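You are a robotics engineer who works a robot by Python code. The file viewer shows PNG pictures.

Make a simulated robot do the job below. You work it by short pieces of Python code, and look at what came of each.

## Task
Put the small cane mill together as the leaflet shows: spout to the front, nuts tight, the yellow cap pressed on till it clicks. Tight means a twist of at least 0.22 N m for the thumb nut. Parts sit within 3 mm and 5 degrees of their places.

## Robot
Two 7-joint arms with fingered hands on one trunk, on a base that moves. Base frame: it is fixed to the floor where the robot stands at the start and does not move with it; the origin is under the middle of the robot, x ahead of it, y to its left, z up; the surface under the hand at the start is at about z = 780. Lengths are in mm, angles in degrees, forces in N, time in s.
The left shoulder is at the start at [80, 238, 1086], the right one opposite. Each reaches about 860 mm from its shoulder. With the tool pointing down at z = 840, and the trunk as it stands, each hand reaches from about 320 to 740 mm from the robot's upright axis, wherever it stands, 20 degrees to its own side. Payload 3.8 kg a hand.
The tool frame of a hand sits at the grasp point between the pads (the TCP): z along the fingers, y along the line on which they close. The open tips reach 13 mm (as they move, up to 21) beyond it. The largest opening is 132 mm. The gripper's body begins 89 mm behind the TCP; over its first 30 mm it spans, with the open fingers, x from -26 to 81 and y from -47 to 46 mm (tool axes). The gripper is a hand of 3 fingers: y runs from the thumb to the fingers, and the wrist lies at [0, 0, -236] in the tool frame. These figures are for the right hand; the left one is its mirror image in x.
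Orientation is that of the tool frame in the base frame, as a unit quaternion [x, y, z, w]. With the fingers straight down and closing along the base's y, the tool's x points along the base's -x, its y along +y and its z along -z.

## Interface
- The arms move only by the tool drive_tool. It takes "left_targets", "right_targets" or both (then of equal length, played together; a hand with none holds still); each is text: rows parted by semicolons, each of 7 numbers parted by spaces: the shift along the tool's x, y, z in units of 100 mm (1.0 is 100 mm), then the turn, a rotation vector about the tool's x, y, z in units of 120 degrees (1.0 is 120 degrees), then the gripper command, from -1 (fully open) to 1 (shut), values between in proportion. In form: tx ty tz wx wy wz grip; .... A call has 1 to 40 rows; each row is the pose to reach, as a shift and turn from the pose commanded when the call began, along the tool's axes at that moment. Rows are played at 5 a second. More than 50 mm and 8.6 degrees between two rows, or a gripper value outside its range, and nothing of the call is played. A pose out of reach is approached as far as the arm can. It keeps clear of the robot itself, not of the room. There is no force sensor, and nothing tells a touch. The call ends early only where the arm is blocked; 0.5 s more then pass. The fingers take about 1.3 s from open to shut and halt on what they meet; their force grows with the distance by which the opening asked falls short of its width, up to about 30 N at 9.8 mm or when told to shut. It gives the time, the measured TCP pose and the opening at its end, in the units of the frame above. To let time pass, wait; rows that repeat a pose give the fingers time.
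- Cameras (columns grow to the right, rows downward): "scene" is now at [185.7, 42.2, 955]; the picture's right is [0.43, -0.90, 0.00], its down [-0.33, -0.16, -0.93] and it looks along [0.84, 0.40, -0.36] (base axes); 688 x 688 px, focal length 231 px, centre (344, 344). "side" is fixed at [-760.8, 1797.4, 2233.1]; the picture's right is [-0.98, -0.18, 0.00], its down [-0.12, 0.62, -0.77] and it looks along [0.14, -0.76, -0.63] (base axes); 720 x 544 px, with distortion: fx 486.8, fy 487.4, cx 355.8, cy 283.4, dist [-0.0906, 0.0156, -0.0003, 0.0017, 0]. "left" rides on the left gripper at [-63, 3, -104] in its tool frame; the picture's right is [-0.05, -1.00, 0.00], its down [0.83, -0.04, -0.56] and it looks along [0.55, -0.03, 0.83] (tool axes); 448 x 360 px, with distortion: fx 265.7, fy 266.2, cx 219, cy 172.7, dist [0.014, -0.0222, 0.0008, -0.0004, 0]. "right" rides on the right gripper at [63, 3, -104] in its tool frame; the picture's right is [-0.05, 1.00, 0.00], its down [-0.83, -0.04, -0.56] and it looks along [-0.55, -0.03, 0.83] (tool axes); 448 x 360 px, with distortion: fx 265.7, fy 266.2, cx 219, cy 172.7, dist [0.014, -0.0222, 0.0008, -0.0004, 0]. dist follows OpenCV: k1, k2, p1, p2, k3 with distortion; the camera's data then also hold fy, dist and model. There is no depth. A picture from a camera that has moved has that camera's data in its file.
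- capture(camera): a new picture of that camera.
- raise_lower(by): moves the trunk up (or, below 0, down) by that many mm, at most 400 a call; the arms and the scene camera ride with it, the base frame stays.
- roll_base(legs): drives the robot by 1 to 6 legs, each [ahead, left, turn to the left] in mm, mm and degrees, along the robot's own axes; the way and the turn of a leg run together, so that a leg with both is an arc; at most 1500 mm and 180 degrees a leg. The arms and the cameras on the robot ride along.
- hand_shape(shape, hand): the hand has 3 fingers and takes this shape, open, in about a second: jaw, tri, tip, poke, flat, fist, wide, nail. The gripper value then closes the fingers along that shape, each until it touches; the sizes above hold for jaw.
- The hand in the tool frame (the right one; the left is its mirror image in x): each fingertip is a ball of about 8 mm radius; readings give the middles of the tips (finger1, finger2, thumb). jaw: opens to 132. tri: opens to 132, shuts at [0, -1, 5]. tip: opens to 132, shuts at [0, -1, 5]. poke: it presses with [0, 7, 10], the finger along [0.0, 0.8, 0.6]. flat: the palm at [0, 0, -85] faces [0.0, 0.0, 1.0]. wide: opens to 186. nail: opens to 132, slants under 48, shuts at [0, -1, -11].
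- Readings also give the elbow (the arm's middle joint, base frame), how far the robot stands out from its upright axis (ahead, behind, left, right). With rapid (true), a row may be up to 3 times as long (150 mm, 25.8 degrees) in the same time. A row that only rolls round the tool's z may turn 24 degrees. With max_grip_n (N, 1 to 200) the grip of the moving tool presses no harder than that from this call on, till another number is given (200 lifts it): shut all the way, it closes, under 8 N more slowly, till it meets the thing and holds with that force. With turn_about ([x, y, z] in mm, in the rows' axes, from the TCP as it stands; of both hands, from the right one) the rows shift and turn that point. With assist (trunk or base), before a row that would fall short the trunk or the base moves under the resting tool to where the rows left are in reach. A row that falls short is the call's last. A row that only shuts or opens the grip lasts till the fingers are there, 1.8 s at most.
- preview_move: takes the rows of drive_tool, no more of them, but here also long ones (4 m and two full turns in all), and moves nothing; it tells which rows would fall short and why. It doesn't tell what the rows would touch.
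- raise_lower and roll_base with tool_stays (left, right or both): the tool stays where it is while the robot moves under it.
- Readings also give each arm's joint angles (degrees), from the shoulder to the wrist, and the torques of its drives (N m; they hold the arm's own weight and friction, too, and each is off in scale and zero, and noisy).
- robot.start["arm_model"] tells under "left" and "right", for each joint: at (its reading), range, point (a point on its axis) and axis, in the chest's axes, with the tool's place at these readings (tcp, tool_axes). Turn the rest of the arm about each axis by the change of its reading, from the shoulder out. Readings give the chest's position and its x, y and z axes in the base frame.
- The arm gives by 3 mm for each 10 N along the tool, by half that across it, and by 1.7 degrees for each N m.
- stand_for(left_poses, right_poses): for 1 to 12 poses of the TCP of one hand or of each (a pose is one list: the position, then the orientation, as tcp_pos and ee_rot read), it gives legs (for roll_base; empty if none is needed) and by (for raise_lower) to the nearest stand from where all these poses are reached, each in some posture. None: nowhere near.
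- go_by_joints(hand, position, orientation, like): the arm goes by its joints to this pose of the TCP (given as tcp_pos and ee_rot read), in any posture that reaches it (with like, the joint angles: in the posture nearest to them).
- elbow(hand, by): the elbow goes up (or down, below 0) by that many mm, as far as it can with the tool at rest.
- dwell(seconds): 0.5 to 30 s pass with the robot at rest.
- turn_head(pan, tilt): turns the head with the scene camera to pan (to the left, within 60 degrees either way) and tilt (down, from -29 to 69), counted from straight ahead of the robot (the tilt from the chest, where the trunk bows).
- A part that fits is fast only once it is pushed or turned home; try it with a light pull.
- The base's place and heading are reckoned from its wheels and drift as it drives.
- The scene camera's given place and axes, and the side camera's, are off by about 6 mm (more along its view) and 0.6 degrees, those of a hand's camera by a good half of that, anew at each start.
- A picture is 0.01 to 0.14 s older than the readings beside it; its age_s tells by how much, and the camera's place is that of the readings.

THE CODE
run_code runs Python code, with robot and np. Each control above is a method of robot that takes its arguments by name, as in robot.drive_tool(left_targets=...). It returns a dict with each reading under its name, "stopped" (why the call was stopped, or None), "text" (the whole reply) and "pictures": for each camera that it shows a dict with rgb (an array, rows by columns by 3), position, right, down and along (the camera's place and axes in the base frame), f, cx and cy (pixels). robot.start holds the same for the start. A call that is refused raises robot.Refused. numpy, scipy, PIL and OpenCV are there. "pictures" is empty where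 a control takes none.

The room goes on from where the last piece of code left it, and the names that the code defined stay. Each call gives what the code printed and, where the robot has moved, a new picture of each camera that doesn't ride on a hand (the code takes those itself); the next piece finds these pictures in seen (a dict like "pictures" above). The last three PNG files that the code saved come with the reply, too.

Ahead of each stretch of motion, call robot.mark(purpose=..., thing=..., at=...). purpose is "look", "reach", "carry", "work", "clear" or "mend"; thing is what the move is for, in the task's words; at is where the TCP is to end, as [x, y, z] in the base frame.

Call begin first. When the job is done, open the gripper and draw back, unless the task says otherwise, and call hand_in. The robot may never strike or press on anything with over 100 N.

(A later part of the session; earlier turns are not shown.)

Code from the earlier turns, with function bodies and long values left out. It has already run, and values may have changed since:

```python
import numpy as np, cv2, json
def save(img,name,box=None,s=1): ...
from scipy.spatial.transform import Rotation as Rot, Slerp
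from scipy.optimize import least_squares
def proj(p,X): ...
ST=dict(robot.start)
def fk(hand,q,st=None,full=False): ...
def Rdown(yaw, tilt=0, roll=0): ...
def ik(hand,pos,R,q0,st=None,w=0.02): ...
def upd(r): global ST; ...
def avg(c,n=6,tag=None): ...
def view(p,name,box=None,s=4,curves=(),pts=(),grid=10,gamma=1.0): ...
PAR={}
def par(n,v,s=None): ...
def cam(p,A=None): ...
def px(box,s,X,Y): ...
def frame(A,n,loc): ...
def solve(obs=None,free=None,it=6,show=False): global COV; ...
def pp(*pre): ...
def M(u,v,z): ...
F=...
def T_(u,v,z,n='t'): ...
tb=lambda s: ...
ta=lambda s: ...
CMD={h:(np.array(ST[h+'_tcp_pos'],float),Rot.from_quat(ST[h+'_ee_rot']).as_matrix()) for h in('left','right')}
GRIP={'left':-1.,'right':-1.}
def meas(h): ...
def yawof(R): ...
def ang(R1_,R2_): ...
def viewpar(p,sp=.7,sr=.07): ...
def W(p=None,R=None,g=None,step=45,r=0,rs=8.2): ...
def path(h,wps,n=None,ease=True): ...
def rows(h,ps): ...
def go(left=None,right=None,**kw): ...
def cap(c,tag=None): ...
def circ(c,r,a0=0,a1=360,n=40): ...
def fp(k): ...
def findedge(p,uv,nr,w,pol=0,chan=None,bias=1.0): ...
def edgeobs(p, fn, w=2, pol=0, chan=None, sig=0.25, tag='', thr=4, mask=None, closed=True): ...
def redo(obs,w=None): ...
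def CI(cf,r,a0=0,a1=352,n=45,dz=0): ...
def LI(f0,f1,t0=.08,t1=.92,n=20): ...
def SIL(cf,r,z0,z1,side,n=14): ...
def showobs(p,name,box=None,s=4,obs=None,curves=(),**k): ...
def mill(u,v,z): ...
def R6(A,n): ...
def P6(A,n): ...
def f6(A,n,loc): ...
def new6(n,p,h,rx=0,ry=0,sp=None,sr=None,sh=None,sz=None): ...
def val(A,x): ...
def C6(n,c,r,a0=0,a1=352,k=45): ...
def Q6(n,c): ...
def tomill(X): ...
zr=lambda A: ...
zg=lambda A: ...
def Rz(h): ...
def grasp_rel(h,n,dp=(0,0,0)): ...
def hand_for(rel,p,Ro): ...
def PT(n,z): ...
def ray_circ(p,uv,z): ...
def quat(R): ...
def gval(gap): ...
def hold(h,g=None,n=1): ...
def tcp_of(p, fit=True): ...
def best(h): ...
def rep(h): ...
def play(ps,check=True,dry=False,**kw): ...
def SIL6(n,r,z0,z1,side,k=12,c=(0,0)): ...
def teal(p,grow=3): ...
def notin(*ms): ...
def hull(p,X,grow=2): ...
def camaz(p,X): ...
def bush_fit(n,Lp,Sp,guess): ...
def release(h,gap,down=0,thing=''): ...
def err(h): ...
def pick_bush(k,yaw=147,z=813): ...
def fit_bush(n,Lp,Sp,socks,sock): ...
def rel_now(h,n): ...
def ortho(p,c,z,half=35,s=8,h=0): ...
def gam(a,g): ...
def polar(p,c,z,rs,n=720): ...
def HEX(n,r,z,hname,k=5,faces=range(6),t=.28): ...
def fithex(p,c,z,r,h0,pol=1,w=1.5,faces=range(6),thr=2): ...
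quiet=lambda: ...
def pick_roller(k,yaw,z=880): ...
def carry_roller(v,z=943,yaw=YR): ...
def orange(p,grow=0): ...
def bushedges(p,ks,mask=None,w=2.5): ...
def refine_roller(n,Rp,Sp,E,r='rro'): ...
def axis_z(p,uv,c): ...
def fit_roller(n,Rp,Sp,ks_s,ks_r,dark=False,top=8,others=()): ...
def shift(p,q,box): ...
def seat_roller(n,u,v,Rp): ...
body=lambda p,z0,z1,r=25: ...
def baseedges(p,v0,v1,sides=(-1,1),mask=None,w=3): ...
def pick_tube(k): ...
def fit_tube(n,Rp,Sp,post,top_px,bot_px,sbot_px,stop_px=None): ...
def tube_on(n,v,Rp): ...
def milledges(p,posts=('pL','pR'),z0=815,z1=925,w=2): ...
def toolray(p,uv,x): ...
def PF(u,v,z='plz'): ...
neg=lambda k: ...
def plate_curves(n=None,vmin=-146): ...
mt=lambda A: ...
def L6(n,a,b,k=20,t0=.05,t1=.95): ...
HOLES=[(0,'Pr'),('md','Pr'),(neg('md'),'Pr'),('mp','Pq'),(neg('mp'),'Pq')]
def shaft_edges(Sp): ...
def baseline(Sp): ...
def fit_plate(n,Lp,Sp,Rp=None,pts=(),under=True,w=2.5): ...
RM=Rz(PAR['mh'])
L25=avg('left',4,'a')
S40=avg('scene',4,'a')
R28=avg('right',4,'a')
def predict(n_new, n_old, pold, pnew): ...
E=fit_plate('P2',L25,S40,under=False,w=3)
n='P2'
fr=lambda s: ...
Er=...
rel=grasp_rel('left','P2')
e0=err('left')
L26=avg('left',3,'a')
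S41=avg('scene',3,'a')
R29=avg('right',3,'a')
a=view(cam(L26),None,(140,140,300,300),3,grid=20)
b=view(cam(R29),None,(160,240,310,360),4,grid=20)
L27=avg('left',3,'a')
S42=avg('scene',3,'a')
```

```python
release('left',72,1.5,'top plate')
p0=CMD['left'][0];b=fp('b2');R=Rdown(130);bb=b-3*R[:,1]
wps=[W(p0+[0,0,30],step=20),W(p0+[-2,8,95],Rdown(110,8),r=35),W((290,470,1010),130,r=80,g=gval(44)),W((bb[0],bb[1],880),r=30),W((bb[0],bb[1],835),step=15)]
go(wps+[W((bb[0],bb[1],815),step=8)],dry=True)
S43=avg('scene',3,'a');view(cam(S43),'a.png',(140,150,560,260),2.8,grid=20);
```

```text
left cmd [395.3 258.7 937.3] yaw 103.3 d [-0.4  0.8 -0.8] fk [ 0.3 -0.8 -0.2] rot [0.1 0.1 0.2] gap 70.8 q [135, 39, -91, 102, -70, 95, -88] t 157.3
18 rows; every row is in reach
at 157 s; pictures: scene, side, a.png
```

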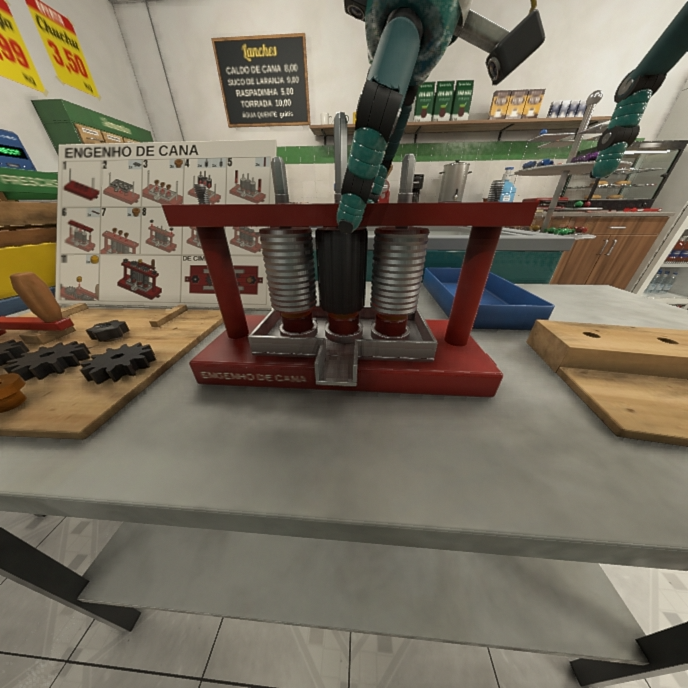

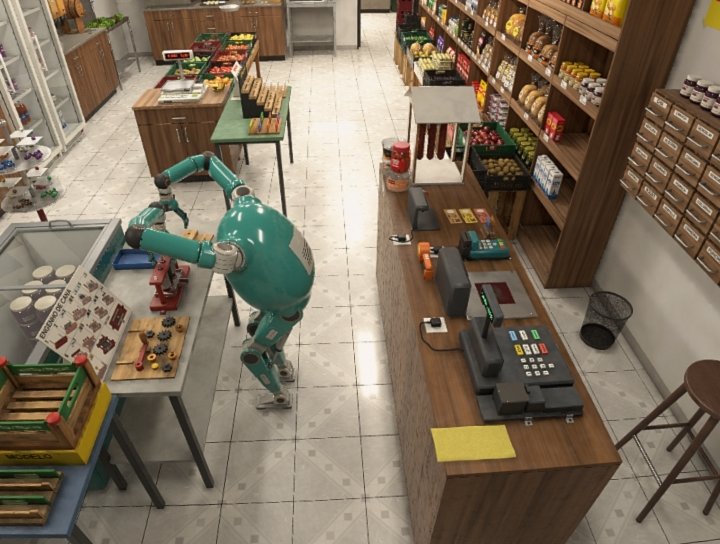

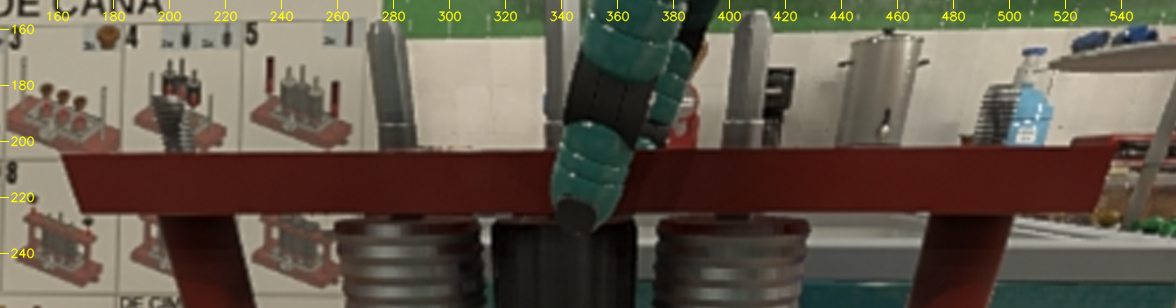

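```python
robot.mark(purpose='reach',thing='fourth bush',at=[bb[0],bb[1],815])
go(wps,check=False)
L28=avg('left',3,'a')
def locate_bush(p,k):
    viewpar(p);c=fp(k)
    par('Hx',c[0]);par('Hy',c[1]);f=lambda A,o=None:np.array([[A['Hx'],A['Hy'],A['bz']]]);az=camaz(p,c)
    for w in(5,2):
        E=edgeobs(p,CI(f,'bri',az-85,az+85,24),w,1,tag='hole')+edgeobs(p,CI(f,'br',az+100,az+260,24),w,0,tag='rim',mask=notin(teal(p,3)),thr=5)
        with quiet(): solve(E,lambda s:s in('Hx','Hy'))
    q=f(PAR)[0];print(k,q,'was',c);return q
q=locate_bush(L28,'b2')
view(cam(L28),'a.png',(100,20,340,240),2.8,grid=20,curves=[circ(q,16.5),circ(q,7.9)]);
```

```text
left cmd [219.7 520.6 835. ] yaw 130.0 d [ 5.5 -7.5 60.2] fk [ 5.7 -8.2 60.7] rot [-0.2  0.4  0.3] gap 43.7 q [28, 146, -15, 144, -55, 43, -113] t 162.3
TEXT: ['left hand out of reach, approached as far as the arm can: row 13 (row 13: joint 2, 4 at its end (1 is at the shoulder); short by 26.0 mm and 0.0 degrees)']
b2 [222.98 522.38 812.42] was [221.98 522.52 812.42]
at 162 s; pictures: scene, side, a.png
```

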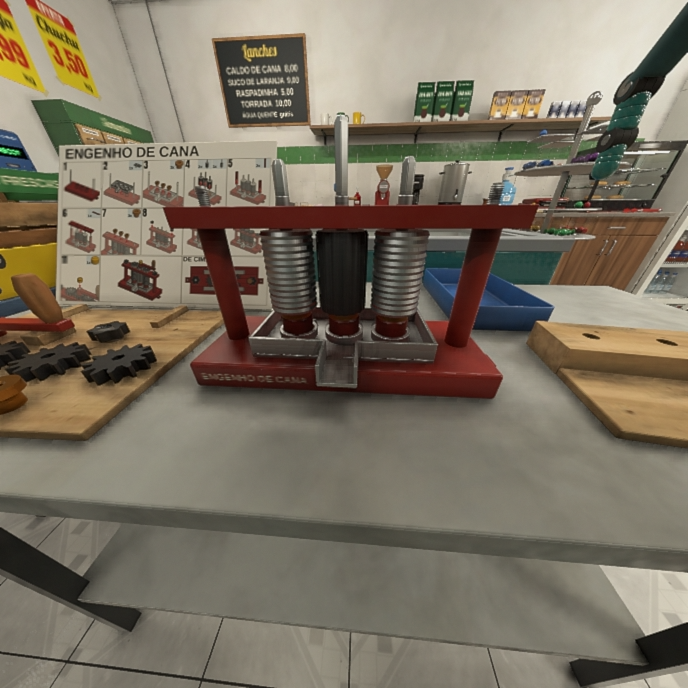

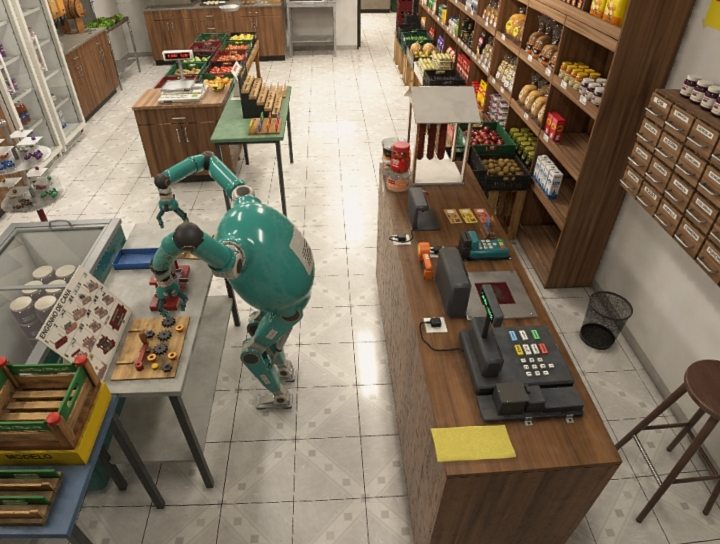

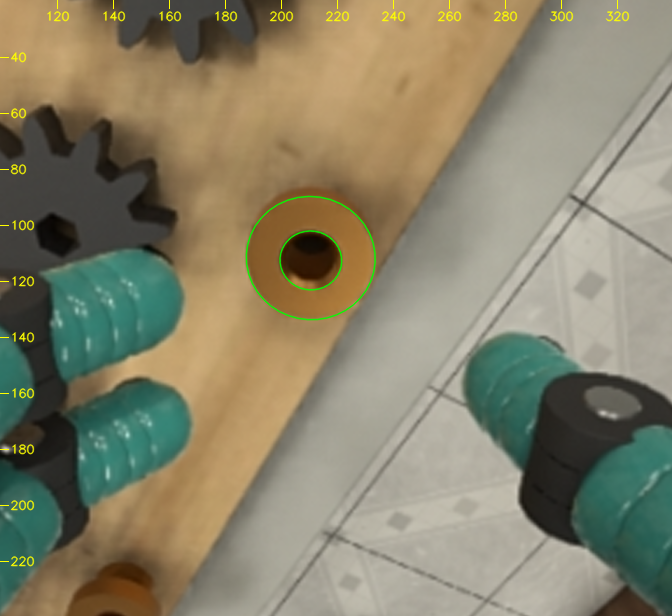

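```python
def synccmd(h):
    r=robot.preview_move(**{h+'_targets':'0 0 0 0 0 0 %.4f'%GRIP[h]});k=[k for k in r if 'fingertips at the last' in k][0]
    T=np.array(r[k]);f=np.array(ST[h+'_fingertips']);p,R=meas(h)
    pc=(T-f@R.T).mean(0);print(h,'commanded about',pc.round(1),'measured',p,'fk',fk(h,ST[h+'_joint angles'])[0].round(1));return pc
synccmd('left')
robot.mark(purpose='reach',thing='fourth bush',at=[bb[0],bb[1],815])
r=upd(robot.raise_lower(by=55,tool_stays='both'));print(ST['chest position'],ST['chest axes'],ST['trunk travel left (down, up)'],ST['left_joint angles'],ST['right_joint angles'],ST['time'],ST['left_ee_rot'],ST['right_ee_rot'])
pl=synccmd('left');pr=synccmd('right')
```

```text
left commanded about [229.4 513.9 892.8] measured [225.2 513.1 895.2] fk [225.4 512.4 895.7]
[0.8, 151.5, 1147.1] [[0.9433, 0.163, -0.2893], [-0.1703, 0.9854, 0.0], [0.2851, 0.0493, 0.9572]] [-443.0, 38.0] [-8.7, 146.8, 0.9, 137.8, -66.4, 32.3, -103.5] [107.7, 73.0, -80.8, 114.8, 102.3, -84.3, -119.4] 164.3 [0.421, 0.907, -0.003, -0.003] [0.787, -0.617, 0.001, 0.002]
left commanded about [225.7 512.6 894.8] measured [225.6 512.8 894.7] fk [225.9 512.4 894.6]
right commanded about [452.5  27.9 975.7] measured [452.6  28.1 975.3] fk [452.8  27.7 975.9]
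at 164 s; pictures: scene, side
```

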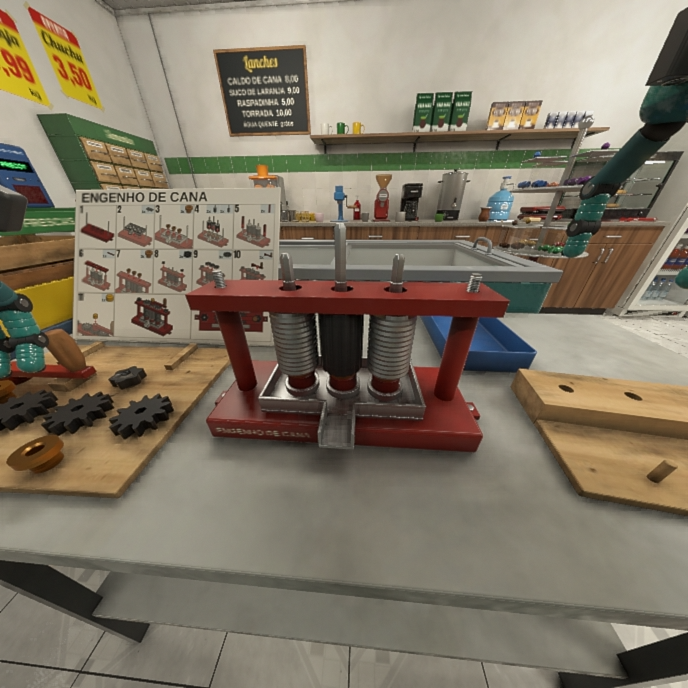

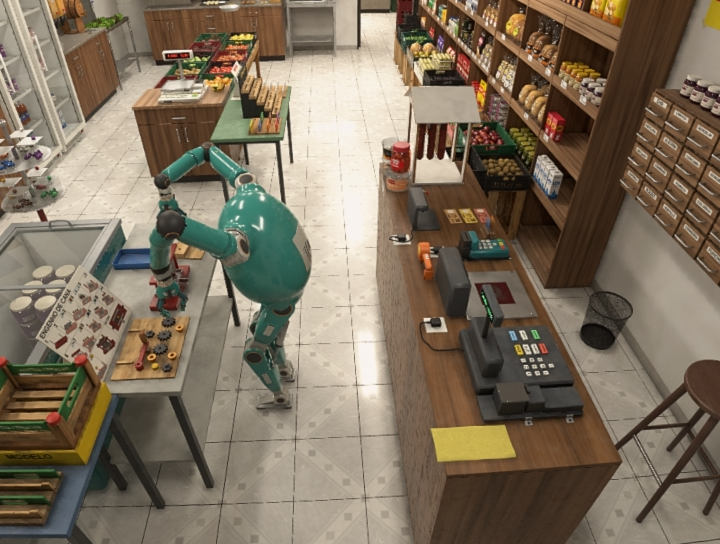

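```python
CMD['left']=(pl,meas('left')[1]);CMD['right']=(pr,meas('right')[1])
R=Rdown(130);bb=q-3*R[:,1]
go([W((bb[0],bb[1],860),R,step=20),W((bb[0],bb[1],832),step=10)])
L29=avg('left',3,'a');S44=avg('scene',4,'a');R31=avg('right',3,'a')
q=locate_bush(L29,'b2');print(S44['position'])
view(cam(L29),'a.png',(100,20,340,240),2,grid=20,curves=[circ(q,16.5),circ(q,7.9)])
new6('PL',mill(0,0,942.5),PAR['mh'],sp=1,sr=.1,sh=.3)
view(cam(S44),'b.png',(170,210,520,460),3.3,curves=plate_curves('PL'),pts=[fp(k) for k in('pL','pR','FL','FR','FLb','FRb')],grid=20);
```

```text
left cmd [220.7 520.5 832. ] yaw 130.0 d [ 1.3 -0.8  1.3] fk [ 1.1 -1.2  1.9] rot [ 0.1 -0.4 -0.4] gap 43.7 q [-32, 140, 14, 134, -92, 32, -86] t 166.6
b2 [223.34 522.65 812.42] was [221.98 522.52 812.42]
[ 182.9  196.6 1015.6]
at 167 s; pictures: scene, side, a.png, b.png
```

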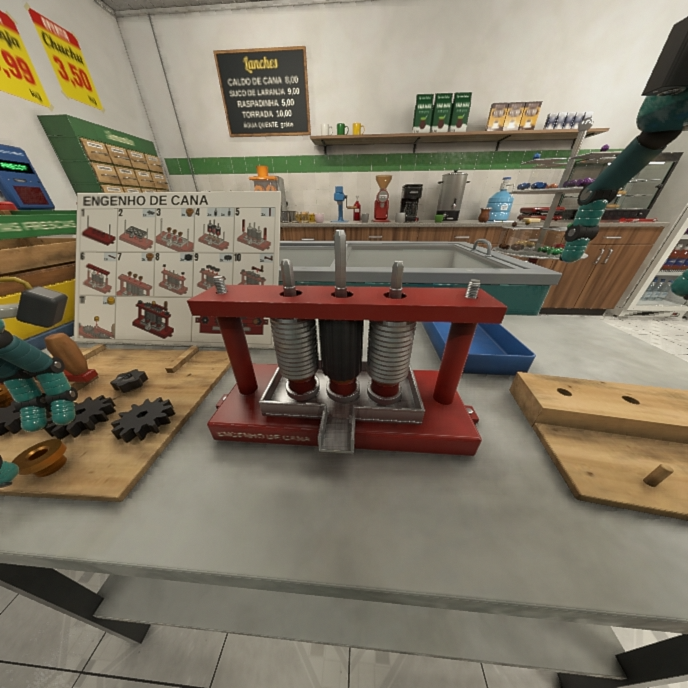

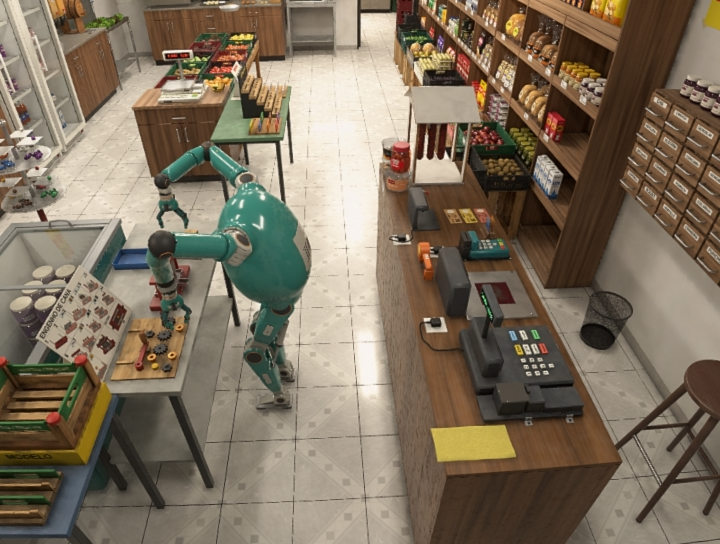

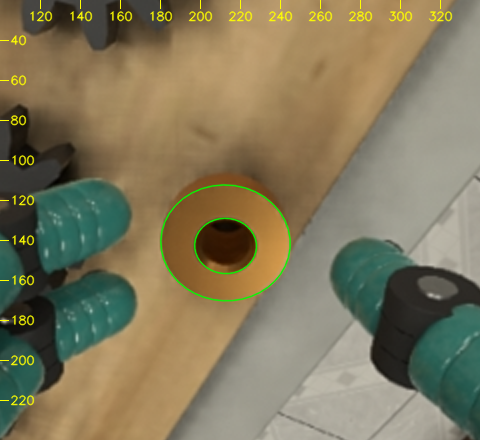

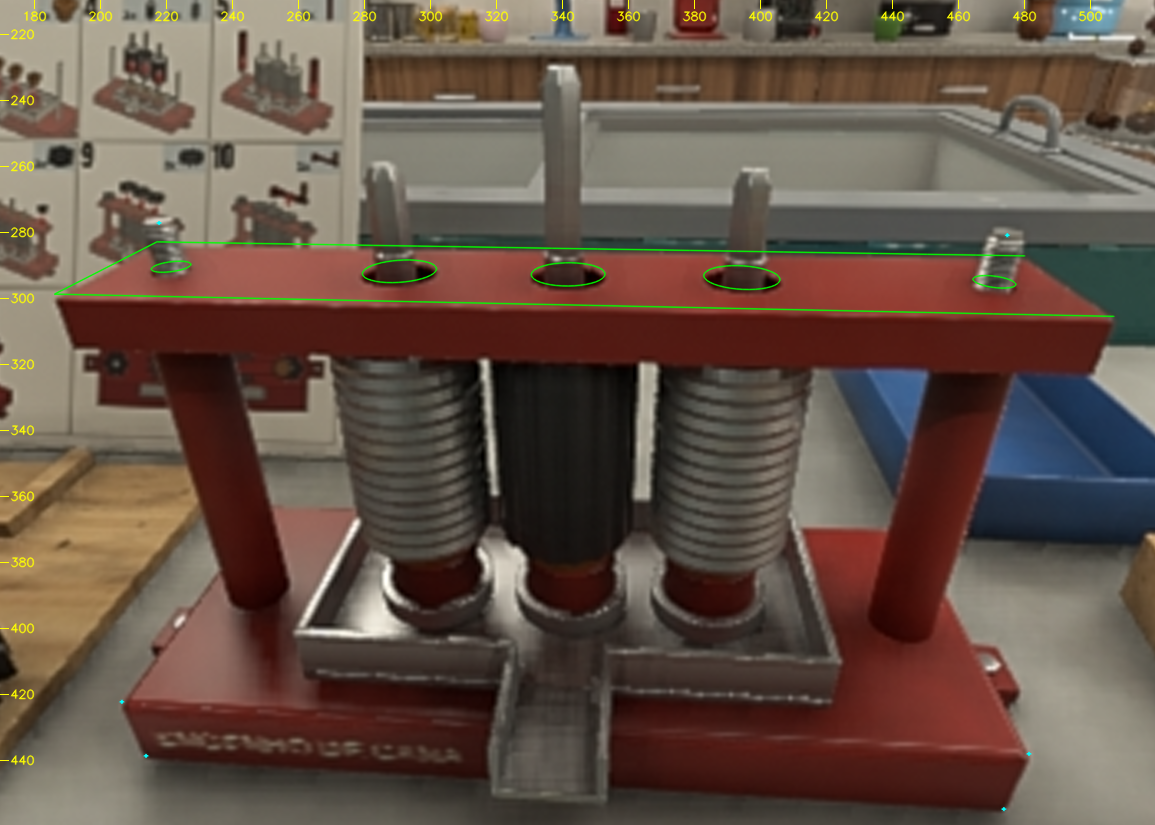

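```python
def plate_edges(p,w=2.5,mask=None,holes=(0,1,2),far=True):
    E=[];n='PL'
    if p['cam']=='scene':
        E+=edgeobs(p,L6(n,(neg('Pw'),neg('Pl'),0),(neg('Pw'),'Pl',0),40),w,closed=False,tag='top front',mask=mask,chan=[1,0,0])
        if far:
            for a,b in((-143,-131),(-118,-64),(-42,-12),(12,42),(64,118),(131,143)): E+=edgeobs(p,L6(n,('Pw',a,0),('Pw',b,0),6),w,closed=False,tag='top back',mask=mask,chan=[1,-1,0],sig=.5)
        for a,b in((-108,-80),(-40,40),(80,108)): E+=edgeobs(p,L6(n,(neg('Pw'),a,mt),(neg('Pw'),b,mt),8),w,closed=False,tag='low front',mask=mask,chan=[1,-1,0],sig=.4)
        for s in('Pl',neg('Pl')): E+=edgeobs(p,L6(n,(neg('Pw'),s,0),(neg('Pw'),s,mt),8,.15,.85),w,closed=False,tag='end',chan=[1,-1,0],mask=mask)+edgeobs(p,L6(n,(neg('Pw'),s,0),('Pw',s,0),12,.1,.9),w,closed=False,tag='end top',chan=[1,-1,0],mask=mask)
    else:
        o=tomill(cam(p)['position'])[0]
        for s in('Pw',neg('Pw')):
            if abs(o[0])<26 or np.sign(val(PAR,s))!=np.sign(o[0]): E+=edgeobs(p,L6(n,(s,neg('Pl'),0),(s,'Pl',0),80,.01,.99),w,closed=False,tag='side',chan=[1,-1,0],mask=mask,thr=10)
    for i in holes:
        v,r=HOLES[i];az=camaz(p,f6(PAR,n,[0,val(PAR,v),0])[0])-PAR['PLh'];E+=edgeobs(p,C6(n,(0,v,0),r,az-85,az+85,20),w,1,chan=[1,0,0],tag='hole',mask=mask)
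    return E
def base_scene(p):
    E=[]
    for a,b in((-140,-45),(45,140)): E+=edgeobs(p,(lambda a,b:lambda A,o=None:frame(A,'m',[[-A['mbe']+.5,v,A['mzt']+.3] for v in np.linspace(a,b,12)]))(a,b),2.5,closed=False,tag='base foot',chan=[1,-1,0])
    for s in(-1,1): E+=edgeobs(p,(lambda s:lambda A,o=None:frame(A,'m',[[u,s*(A['ma']+.6),A['mzb']-1] for u in np.linspace(-50,-20,8)]))(s),2.5,closed=False,tag='base end',chan=[1,-1,0])
    return E
new6('PL',mill(0,0,941.8),PAR['mh'],sp=.6,sr=.1,sh=.25,sz=2)
viewpar(S44,1,.1);viewpar(R31,1,.1)
E=plate_edges(S44,3)+base_scene(S44)+plate_edges(R31,3,notin(teal(R31)),holes=(2,))+baseedges(R31,-145,-100)+edgeobs(R31,CI(F['cR'],3.6,n=20),3,-1,tag='screw')
for k in('pL','pR'):
    for sd in(-1,1): E+=edgeobs(S44,SIL(F[k],'mpr',944,953,sd,8),2,closed=False,tag='post',sig=.5)
for k,s,zt in(('L',1,973.5),('M',0,997),('R',-1,973.5)):
    new6('SH'+k,mill(0,s*PAR['md'],942),0,sp=2,sr=1,sh=.001,sz=.001)
    for sd in(-1,1): E+=edgeobs(S44,SIL6('SH'+k,5.6,8,zt-942-7,sd),2.5,closed=False,tag='shaft',sig=.4)
for sd in(-1,1): E+=edgeobs(R31,SIL6('SHR',5.6,8,24,sd),2.5,closed=False,tag='shaft',sig=.4)+edgeobs(R31,SIL(F['pR'],'mpr',944,953,sd,8),2,closed=False,tag='post',sig=.5)
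for sd in(-1,1): E+=edgeobs(L27,SIL6('SHM',5.6,8,48,sd),4,closed=False,tag='shaft',sig=.4)+edgeobs(L27,SIL6('SHR',5.6,8,24,sd),4,closed=False,tag='shaft',sig=.4)
viewpar(L27,1,.1);E+=plate_edges(L27,4,notin(teal(L27)),holes=(0,2))
fr=lambda s:s.startswith(('PL','Pt','SH')+tuple('v%d_'%p['id'] for p in(S44,R31,L27)))
solve(E,fr);redo(E,1.3);solve(E,fr);pp('PL','Pt');print(tomill(P6(PAR,'PL')),PAR['PLh']-PAR['mh'])
for k,zt in(('L',31.5),('M',55),('R',31.5)): print(k,tomill(f6(PAR,'SH'+k,[[0,0,0],[0,0,zt]])).round(1).tolist())
showobs(S44,'a.png',(170,210,520,460),3,obs=E,grid=20)
a=showobs(R31,None,(160,120,310,360),2.5,obs=E,grid=20);b=showobs(L27,None,(110,0,340,360),600/360,obs=E,grid=20);save(np.hstack([a[:600],b[:600]]),'b.png')
```

```text
median abs px 0.22
median abs px 0.19
Pt=15.73(0.11)  PLx=394.12(0.11)  PLy=266.89(0.12)  PLz=942.34(0.12)  PLh=13.52(0.05)  PLrx=-0.05(0.04)  PLry=-0.18(0.08)
[[ -0.58  -0.06 942.34]] -0.1058106209880485
L [[-0.9, 53.1, 942.0], [-0.9, 53.2, 973.5]]
M [[0.5, 1.2, 942.0], [0.5, 1.5, 997.0]]
R [[-0.5, -52.6, 942.0], [-0.4, -52.5, 973.5]]
at 167 s; pictures: a.png, b.png
```

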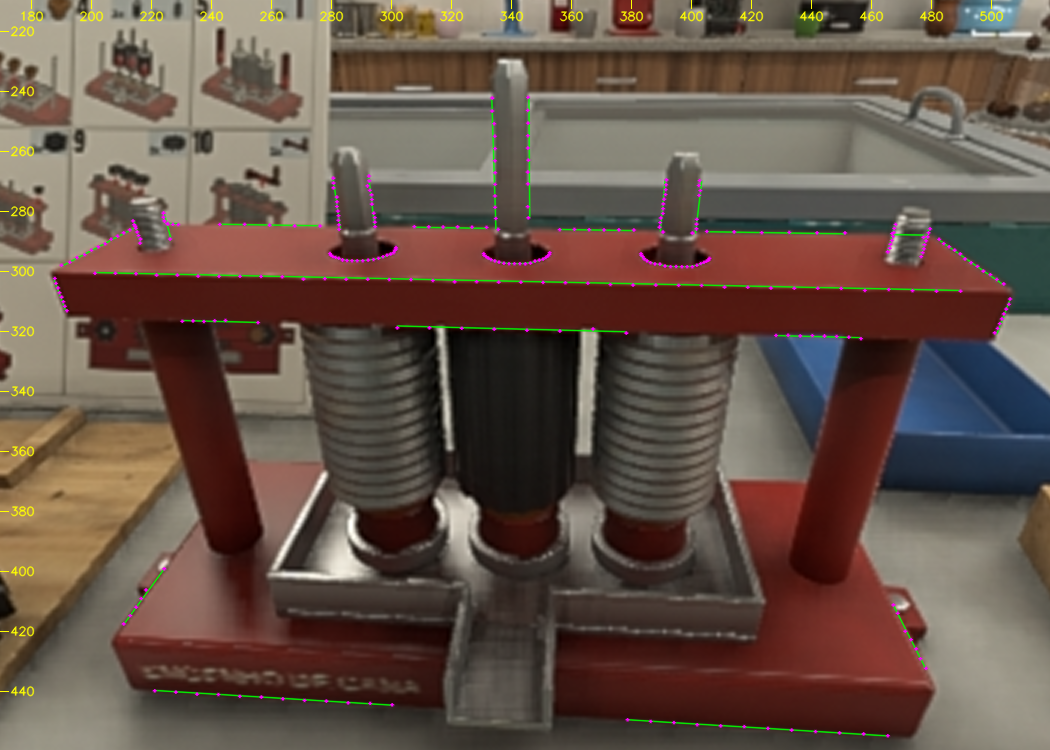

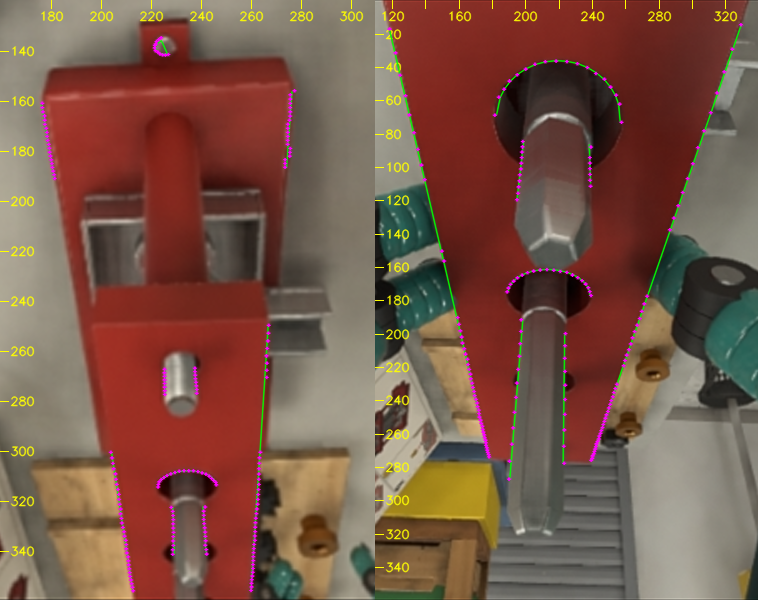

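```python
def pick_bush2(q,yaw,z=814.8,gap=40):
    R=Rdown(yaw);t=np.array([q[0],q[1],z])-3*R[:,1]-.6*err('left')
    ps=path('left',[W(t+[0,0,8],R,g=gval(gap),step=10),W(t,step=5)],ease=False);ps.append((ps[-1][0],ps[-1][1],1.))
    play({'left':ps},max_grip_n=15);print(ST['left_fingertips'])
pick_bush2(q,130)
t=f6(PAR,'SHR',[0,0,65])[0]-Rdown(130)@[-.5,3.8,0];p0=CMD['left'][0]
robot.mark(purpose='carry',thing='fourth bush',at=(t-[0,0,51]).tolist())
wps=[W(p0+[0,0,40],step=18,r=15),W((300,480,1045),r=90),W((t[0]-5,t[1]+20,1045),r=25),W(t+[0,0,12],step=20),W(t,step=6)]
go(wps,dry=True)
```

```text
left cmd [220.3 521.3 813.8] yaw 130.0 d [0.9 0.5 0.8] fk [-0.3  1.2 -0. ] rot [ 0.1 -0.4 -0.4] gap 25.2 q [-39, 138, 19, 133, -97, 34, -83] t 169.0
[[-11.9, 19.3, 4.9], [12.1, 19.7, 5.0], [-0.3, -19.9, 4.1]]
17 rows; left hand would fall short: row 10, 11, 12, 13, 14, 15, 16, 17 (row 10: joint 2 at its end (1 is at the shoulder); short by 13.0 mm and 0.0 degrees; another posture of the arm reaches the last pose; with assist the robot looks for a place from which the rows are in reach)
at 169 s; pictures: scene, side
```

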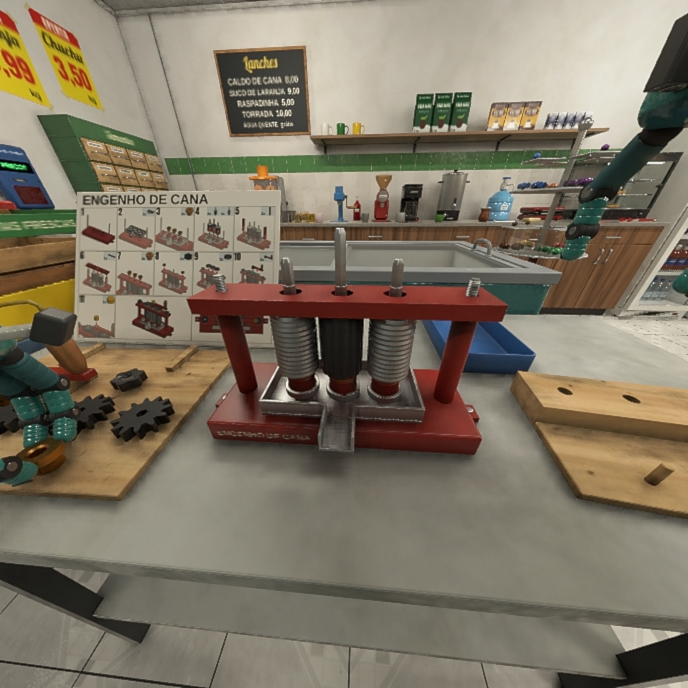

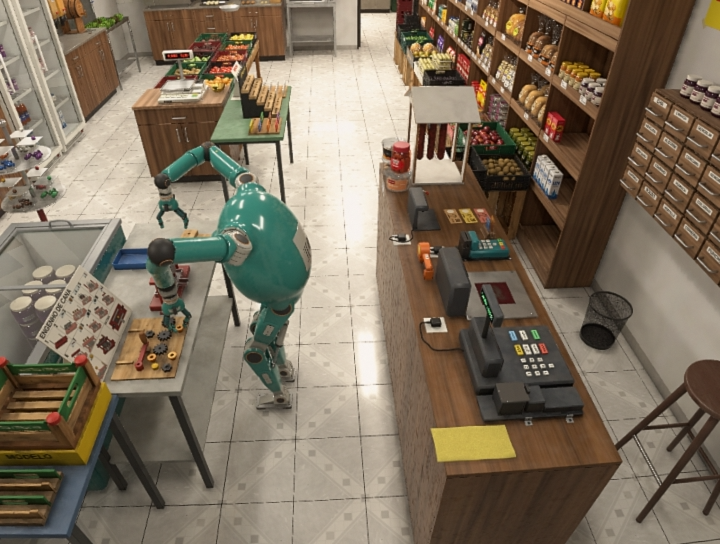

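```python
print(ST['left_elbow'],ST['left_joint angles'])
def selfmotion(h,pos,R,q,q1s):
    out=[]
    for q1 in q1s:
        def f(x):
            p,Rq=fk(h,np.r_[q1,x]);return np.r_[p-pos,np.degrees(Rot.from_matrix(Rq@R.T).as_rotvec())*3]
        s=least_squares(f,q[1:]);q=np.r_[q1,s.x];out.append((q.round(),fk(h,q,full=True)[2][3].round(),round(float(np.linalg.norm(s.fun)),1)))
    return out
q0=np.array(ST['left_joint angles'])
for o in selfmotion('left',*CMD['left'],q0,range(-40,111,15)): print(o)
print()
for o in selfmotion('left',np.array([300,480,880.]),CMD['left'][1],q0,range(-40,111,15)): print(o)
for name,w in dict(a=[W(p0+[0,0,40],step=18,r=15),W((310,490,900),r=60),W((330,450,1045),r=60),W((t[0]-5,t[1]+20,1045),r=25),W(t+[0,0,12],step=20),W(t,step=6)],
   b=[W(p0+[0,0,40],step=18,r=15),W((380,520,900),r=60),W((400,450,1045),r=60),W((t[0]-5,t[1]+20,1045),r=25),W(t+[0,0,12],step=20),W(t,step=6)]).items(): print(name,end=' ');go(w,dry=True)
```

```text
[104.9, 644.4, 1300.4] [-39.3, 138.1, 19.2, 133.0, -97.2, 34.0, -82.9]
(array([-40., 138.,  20., 133., -97.,  35., -83.]), array([ 105.,  645., 1297.]), 0.0)
(array([-25., 149.,  -0., 137., -92.,  17., -85.]), array([ 118.,  596., 1350.]), 24.0)
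(array([ -10.,  100.,   -0.,  140., -105.,   57.,  -97.]), array([ -47.,  714., 1187.]), 36.6)
(array([   5.,   67.,   -0.,  139., -114.,   94., -104.]), array([ -61.,  689., 1014.]), 17.8)
(array([  20.,   13.,   19.,  137., -163.,  143., -151.]), array([ 22., 475., 831.]), 0.0)
(array([  35.,  -14.,   40.,  138., -213.,  138., -202.]), array([104., 335., 847.]), 0.0)
(array([  50.,  -25.,   58.,  138., -230.,  126., -221.]), array([156., 275., 893.]), 0.0)
(array([  65.,  -30.,   75.,  139., -237.,  115., -230.]), array([194., 245., 939.]), 0.0)
(array([  80.,  -32.,   93.,  139., -241.,  105., -236.]), array([225., 229., 987.]), 0.0)
(array([  95.,  -29.,  110.,  139., -244.,   94., -241.]), array([ 253.,  224., 1040.]), 0.0)
(array([ 110.,  -23.,  127.,  138., -247.,   81., -247.]), array([ 280.,  234., 1106.]), 0.0)

(array([-40., 141.,  39., 123., -75.,  48., -93.]), array([ 123.,  626., 1308.]), 0.0)
(array([ -25.,  160.,   16.,  124.,  -52.,   29., -109.]), array([ 152.,  542., 1369.]), 0.0)
(array([ -10.,  171.,   -0.,  134.,  -22.,   15., -136.]), array([ 124.,  474., 1419.]), 44.4)
(array([  5., 103.,  -0., 138., -93.,  56., -98.]), array([ -25.,  712., 1206.]), 68.6)
(array([  20.,   65.,   -0.,  137., -108.,   97., -100.]), array([   0.,  687., 1003.]), 49.3)
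(array([  35.,   38.,   -0.,  131., -123.,  133., -105.]), array([ 94., 594., 910.]), 9.7)
(array([  50.,  -13.,   31.,  129., -224.,  145., -196.]), array([177., 334., 886.]), 0.0)
(array([  65.,  -27.,   52.,  130., -244.,  128., -214.]), array([206., 254., 945.]), 0.0)
(array([  80.,  -33.,   71.,  131., -252.,  115., -220.]), array([223., 217., 998.]), 0.0)
(array([  95.,  -35.,   89.,  131., -256.,  105., -223.]), array([ 235.,  196., 1048.]), 0.0)
(array([ 110.,  -34.,  107.,  131., -259.,   94., -225.]), array([ 246.,  186., 1100.]), 0.0)
a 17 rows; left hand would fall short: row 10, 11, 12, 13, 14, 15, 16, 17 (row 10: joint 2 at its end (1 is at the shoulder); short by 17.0 mm and 0.0 degrees; another posture of the arm reaches the last pose; with assist the robot looks for a place from which the rows are in reach)
b 19 rows; left hand would fall short: row 11, 12, 13, 14, 15, 16, 17, 18, 19 (row 11: joint 2 at its end (1 is at the shoulder); short by 23.0 mm and 0.0 degrees; another posture of the arm reaches the last pose; with assist the robot looks for a place from which the rows are in reach)
at 169 s; pictures: scene, side
```

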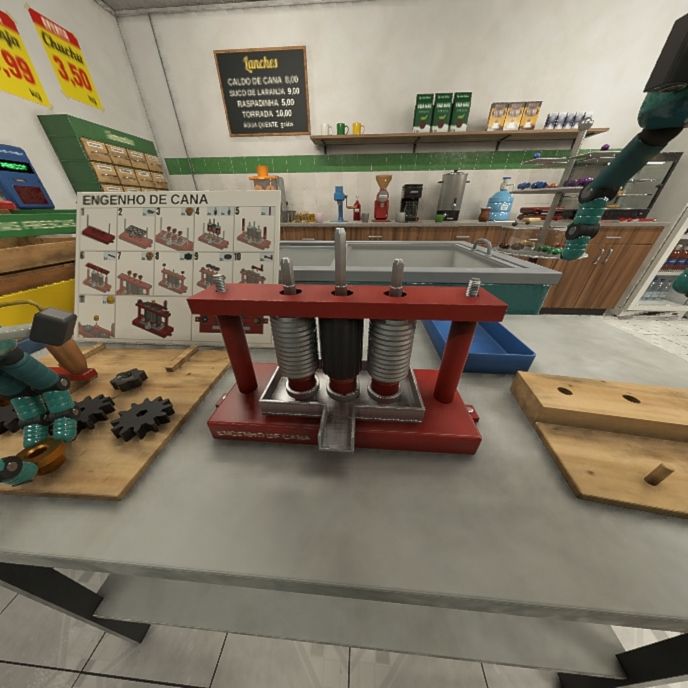

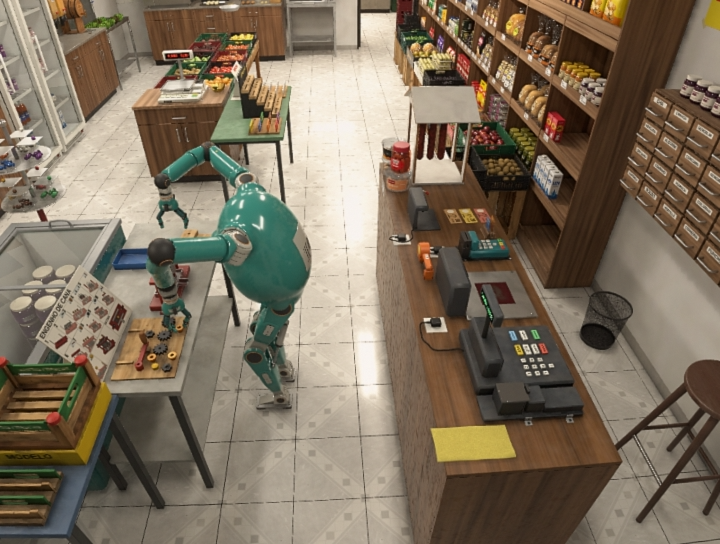

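```python
R=Rdown(130)
pa=p0+[5,0,60]
qa,e=ik('left',pa,R,q0);print(qa.round(),e)
for pb in([290,490,1040],[330,400,1060],[t[0],t[1],1045]):
  for like in([100,85,-70,120,-70,85,-75],[70,80,-35,120,-80,100,-75]):
    qb,e=ik('left',np.array(pb,float),R,like);print(np.round(pb),qb.round(),round(e,1))
    for s in np.linspace(0,1,9)[1:-1]:
        p,Rq,pts=fk('left',qa+(qb-qa)*s,full=True);print('    ',p.round(),'tilt %.0f'%np.degrees(np.arccos(-Rq[2,2])),'elbow',pts[3].round())
```

```text
[-24. 128.  19. 136. -84.  49. -94.] 0.009130926440668576
[ 290  490 1040] [103.  95. -67. 128. -68.  92. -92.] 0.0
     [238. 549. 901.] tilt 3 elbow [  18.  672. 1304.]
     [247. 563. 923.] tilt 5 elbow [  -5.  681. 1293.]
     [255. 564. 941.] tilt 5 elbow [ -16.  690. 1276.]
     [264. 556. 956.] tilt 5 elbow [ -15.  699. 1257.]
     [273. 541. 972.] tilt 6 elbow [  -3.  705. 1241.]
     [281. 522. 990.] tilt 6 elbow [  19.  707. 1234.]
     [ 287.  504. 1013.] tilt 4 elbow [  46.  703. 1237.]
[ 290  490 1040] [ 73.  86. -30. 127. -72. 106. -87.] 0.0
     [239. 545. 901.] tilt 3 elbow [  19.  675. 1298.]
     [248. 557. 924.] tilt 4 elbow [  -3.  687. 1281.]
     [255. 560. 942.] tilt 4 elbow [ -13.  697. 1259.]
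     [262. 554. 959.] tilt 4 elbow [ -11.  706. 1233.]
     [270. 542. 975.] tilt 4 elbow [   3.  712. 1210.]
     [277. 525. 993.] tilt 4 elbow [  28.  714. 1192.]
     [ 284.  507. 1015.] tilt 3 elbow [  61.  710. 1183.]
[ 330  400 1060] [110.  76. -68. 122. -68.  95. -77.] 0.0
     [245. 549. 902.] tilt 4 elbow [  11.  678. 1295.]
     [260. 556. 923.] tilt 7 elbow [ -11.  692. 1271.]
     [277. 546. 938.] tilt 9 elbow [ -12.  704. 1240.]
     [294. 521. 953.] tilt 12 elbow [   7.  712. 1212.]
     [311. 488. 971.] tilt 14 elbow [  43.  712. 1195.]
     [323. 453. 995.] tilt 13 elbow [  89.  702. 1196.]
     [ 329.  422. 1025.] tilt 8 elbow [ 135.  682. 1218.]
[ 330  400 1060] [ 89.  66. -39. 121. -74. 112. -71.] 0.0
     [244. 548. 903.] tilt 4 elbow [  10.  681. 1289.]
     [258. 558. 924.] tilt 6 elbow [ -12.  697. 1258.]
     [272. 551. 939.] tilt 8 elbow [ -14.  710. 1220.]
     [287. 531. 954.] tilt 10 elbow [   6.  716. 1183.]
     [303. 500. 971.] tilt 11 elbow [  45.  715. 1155.]
     [316. 466. 994.] tilt 11 elbow [  96.  703. 1143.]
     [ 326.  431. 1024.] tilt 7 elbow [ 153.  679. 1150.]
[ 403.  214. 1045.] [119.  40. -74.  98. -73.  92. -66.] 0.0
     [262. 558. 900.] tilt 7 elbow [  -0.  689. 1276.]
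     [294. 564. 912.] tilt 14 elbow [ -17.  708. 1224.]
     [331. 536. 917.] tilt 21 elbow [   4.  718. 1168.]
     [369. 479. 928.] tilt 26 elbow [  59.  712. 1127.]
     [400. 403. 949.] tilt 28 elbow [ 135.  686. 1114.]
     [413. 325. 979.] tilt 25 elbow [ 212.  639. 1136.]
     [ 411.  259. 1012.] tilt 16 elbow [ 270.  573. 1190.]
[ 403.  214. 1045.] [103.  33. -53.  97. -86. 110. -62.] 0.0
     [262. 563. 901.] tilt 7 elbow [  -1.  691. 1271.]
     [290. 577. 913.] tilt 12 elbow [ -21.  711. 1215.]
     [323. 558. 915.] tilt 17 elbow [  -3.  719. 1152.]
     [361. 510. 920.] tilt 21 elbow [  50.  711. 1100.]
     [395. 439. 937.] tilt 24 elbow [ 125.  683. 1074.]
     [415. 358. 967.] tilt 21 elbow [ 206.  633. 1080.]
     [ 417.  280. 1005.] tilt 14 elbow [ 274.  564. 1117.]
at 169 s; pictures: none, as the robot has not moved
```

```python
go([W(p0+[0,0,25],step=12),W(pa,step=25)])
pb=np.array([295,480,1045.])
r=upd(robot.go_by_joints(hand='left',position=pb.tolist(),orientation=quat(R),like=[103,93,-67,128,-68,92,-92]))
CMD['left']=(pb,R);rep('left');print(ST['left_fingertips'])
assert ST['left_joint angles'][2]<-20 and np.linalg.norm(err('left'))<6
go([W((t[0]-5,t[1]+20,1045),r=25),W(t+[0,0,12],step=20),W(t,step=6)])
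L30=avg('left',3,'a');S45=avg('scene',4,'a');R32=avg('right',3,'a')
def fit_topbush(n,Lp,Sp,k,Rp=None,free_holes=(0,1,2)):
    p,R=tcp_of(Lp,False);new6(n,p+R@[0,3.8,2.2],0,sr=2,sh=.001,sz=2)
    viewpar(Lp);viewpar(Sp,1,.1)
    tl=teal(Lp,2);ts=teal(Sp,2)
    e=edgeobs(Lp,C6(n,(0,0,0),'bri'),8,1,tag='hole')
    with quiet(): solve(e,free=lambda s:s in(n+'x',n+'y'))
    E=edgeobs(Lp,C6(n,(0,0,0),'br',k=60),3,0,mask=notin(tl),tag='flange')+edgeobs(Lp,C6(n,(0,0,0),'bri'),2,1,tag='hole')
    for sd in(-1,1): E+=edgeobs(Sp,SIL6(n,'bbr',-21,-12,sd),3,closed=False,tag='body',mask=notin(ts),chan=[1,0,-1])
    azs=camaz(Sp,P6(PAR,n));E+=edgeobs(Sp,C6(n,(0,0,-24),9.7,azs-50,azs+50,10),3,0,tag='bottom',mask=notin(ts),chan=[1,0,-1],sig=.5)
    E+=plate_edges(Sp,2.5,notin(ts),holes=free_holes)+base_scene(Sp)
    hb=hull(Lp,np.r_[f6(PAR,n,circ([0,0,0],17)),f6(PAR,n,circ([0,0,-8],17)),f6(PAR,n,circ([0,0,-24],11))],3)
    sh=[hull(Lp,np.r_[f6(PAR,'SH'+j,circ([0,0,0],6.5)),f6(PAR,'SH'+j,circ([0,0,56 if j=='M' else 32],6.5))],3) for j in 'LMR']
    E+=plate_edges(Lp,4,notin(teal(Lp,4),hb,*sh),holes=free_holes)
    fr=lambda s:s.startswith((n,'v%d_'%Lp['id'],'v%d_'%Sp['id']))
    solve(E,fr);redo(E,1.5);solve(E,fr);pp(n);print(tomill(f6(PAR,n,[[0,0,0],[0,0,-24]])),'tip',tomill(f6(PAR,'SH'+k,[0,0,55 if k=='M' else 31.5])))
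    u,v=proj(cam(Sp),P6(PAR,n))[0].astype(int)
    b=showobs(Lp,None,(110,20,330,240),2.7,obs=E);c=showobs(Sp,None,(u-60,v-20,u+60,v+112),4.5,obs=E)
    save(np.hstack([b[:594],c[:594]]),'a.png');return E
E=fit_topbush('B4',L30,S45,'R')
```

```text
left cmd [225.3 521.3 873.8] yaw 130.0 d [ 0.8  1.1 -0.9] fk [-0.3 -0.   0.2] rot [ 0.1 -0.3 -0.4] gap 25.2 q [-27, 127, 22, 136, -86, 50, -93] t 171.1
Traceback (most recent call last):
  File "code82", line 4, in <module>
    r=upd(robot.go_by_joints(hand='left',position=pb.tolist(),orientation=quat(R),like=[103,93,-67,128,-68,92,-92]))
          ~~~~~~~~~~~~~~~~~~^^^^^^^^^^^^^^^^^^^^^^^^^^^^^^^^^^^^^^^^^^^^^^^^^^^^^^^^^^^^^^^^^^^^^^^^^^^^^^^^^^^^^^^
Refused: it found no way there; nothing moved
at 171 s; pictures: scene, side
```

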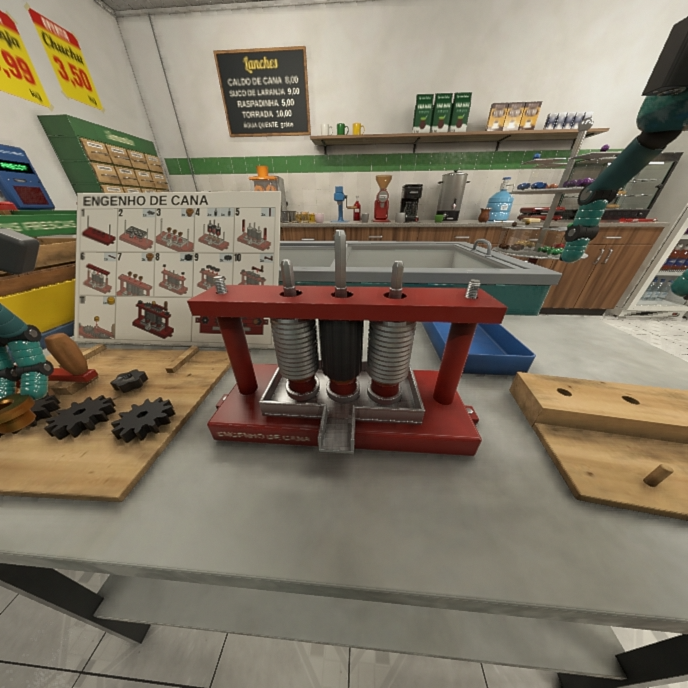

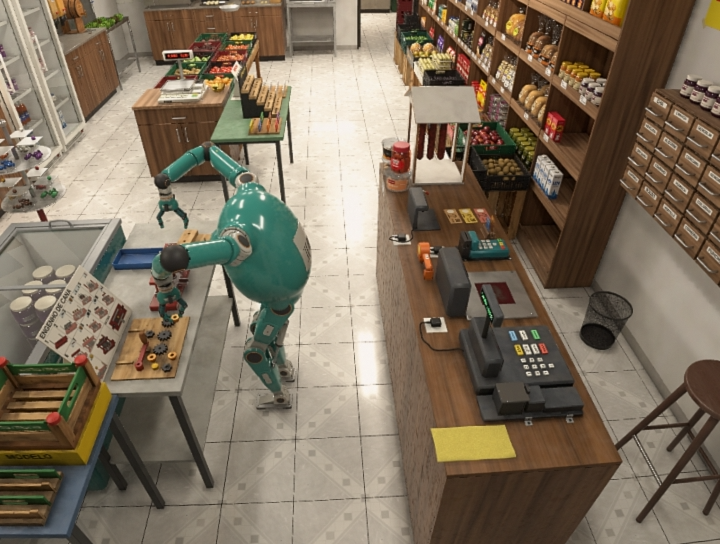

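```python
q0=np.array(ST['left_joint angles'])
def selfm3(pos,R,q,q3s):
    out=[]
    for q3 in q3s:
        def f(x):
            p,Rq=fk('left',np.r_[x[:2],q3,x[2:]]);return np.r_[p-pos,np.degrees(Rot.from_matrix(Rq@R.T).as_rotvec())*3]
        s=least_squares(f,np.r_[q[:2],q[3:]]);q=np.r_[s.x[:2],q3,s.x[2:]];out.append((q.round(),fk('left',q,full=True)[2][3].round(),round(float(np.linalg.norm(s.fun)),1)))
    return out
for pos in(CMD['left'][0],[240,545,920],[250,560,960],[270,540,1000]):
    print(np.round(pos));qq,_=ik('left',np.array(pos,float),R,q0)
    for o in selfm3(np.array(pos,float),R,qq,[20,10,0,-10,-25,-45]): print('  ',o)
tail=[W((t[0]-5,t[1]+20,1045),r=25),W(t+[0,0,12],step=20),W(t,step=6)]
for via in([240,545,1040],[255,565,1040],[230,521,1040],[270,600,1040]):
    print(via,end=' ');go([W(via,r=60)]+tail,dry=True)
```

```text
[225. 521. 874.]
   (array([-26., 128.,  20., 135., -85.,  49., -94.]), array([  49.,  664., 1305.]), 0.0)
   (array([-20., 137.,  10., 136., -81.,  39., -95.]), array([  69.,  636., 1337.]), 0.0)
   (array([ -17.,  152.,    0.,  136.,  -68.,   23., -104.]), array([ 107.,  574., 1380.]), 0.0)
   (array([ -20.,  175.,  -10.,  136.,   21.,   10., -187.]), array([ 162.,  469., 1398.]), 0.0)
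   (array([ -30.,  205.,  -25.,  135.,   81.,   40., -238.]), array([ 224.,  326., 1336.]), 0.0)
   (array([ -48.,  228.,  -45.,  134.,   93.,   69., -240.]), array([ 246.,  243., 1217.]), 0.0)
[240 545 920]
   (array([ -14.,  119.,   20.,  131.,  -78.,   63., -103.]), array([   8.,  684., 1285.]), 0.0)
   (array([  -7.,  124.,   10.,  132.,  -75.,   58., -104.]), array([  15.,  670., 1309.]), 0.0)
   (array([  -4.,  137.,    0.,  132.,  -66.,   45., -110.]), array([  37.,  630., 1359.]), 0.0)
   (array([  -7.,  160.,  -10.,  132.,  -34.,   25., -138.]), array([  90.,  534., 1415.]), 0.0)
   (array([ -19.,  193.,  -25.,  131.,   53.,   33., -218.]), array([ 180.,  375., 1395.]), 0.0)
   (array([ -38.,  219.,  -45.,  130.,   79.,   64., -236.]), array([ 239.,  273., 1281.]), 0.0)
[250 560 960]
   (array([  -5.,  114.,   20.,  128.,  -73.,   74., -107.]), array([  -8.,  692., 1270.]), 0.0)
   (array([   3.,  117.,   10.,  128.,  -72.,   71., -108.]), array([  -7.,  686., 1283.]), 0.0)
   (array([   8.,  126.,    0.,  129.,  -66.,   61., -112.]), array([   1.,  661., 1328.]), 0.0)
   (array([  30.,  104.,  -10.,  130.,  -78.,   83., -105.]), array([  -8.,  708., 1225.]), 0.0)
   (array([  43.,  108.,  -25.,  131.,  -76.,   80., -105.]), array([  -8.,  704., 1242.]), 0.0)
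   (array([  62.,  109.,  -45.,  132.,  -77.,   78., -105.]), array([  -8.,  702., 1249.]), 0.0)
[ 270  540 1000]
   (array([  -2.,  124.,   20.,  125.,  -63.,   71., -109.]), array([  11.,  665., 1319.]), 0.0)
   (array([   4.,  131.,   10.,  125.,  -58.,   65., -113.]), array([  13.,  644., 1349.]), 0.0)
   (array([   7.,  144.,    0.,  125.,  -47.,   54., -122.]), array([  23.,  595., 1395.]), 0.0)
   (array([   4.,  163.,  -10.,  125.,  -22.,   42., -145.]), array([  53.,  509., 1439.]), 0.0)
   (array([  -6.,  191.,  -25.,  124.,   28.,   44., -193.]), array([ 123.,  369., 1433.]), 0.0)
   (array([ -24.,  215.,  -45.,  123.,   60.,   66., -220.]), array([ 198.,  270., 1344.]), 0.0)
[240, 545, 1040] 16 rows; left hand would fall short: row 9, 10, 11, 12, 13, 14, 15, 16 (row 9: joint 2 at its end (1 is at the shoulder); short by 16.0 mm and 0.0 degrees; another posture of the arm reaches the last pose; with assist the robot looks for a place from which the rows are in reach)
[255, 565, 1040] 16 rows; left hand would fall short: row 9, 10, 11, 12, 13, 14, 15, 16 (row 9: joint 2 at its end (1 is at the shoulder); short by 11.0 mm and 0.0 degrees; another posture of the arm reaches the last pose; with assist the robot looks for a place from which the rows are in reach)
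[230, 521, 1040] 16 rows; left hand would fall short: row 9, 10, 11, 12, 13, 14, 15, 16 (row 9: joint 2 at its end (1 is at the shoulder); short by 22.0 mm and 0.0 degrees; another posture of the arm reaches the last pose; with assist the robot looks for a place from which the rows are in reach)
[270, 600, 1040] 17 rows; left hand would fall short: row 10, 11, 12, 13, 14, 15, 16, 17 (row 10: joint 2 at its end (1 is at the shoulder); short by 18.0 mm and 0.0 degrees; another posture of the arm reaches the last pose; with assist the robot looks for a place from which the rows are in reach)
at 171 s; pictures: scene, side
```

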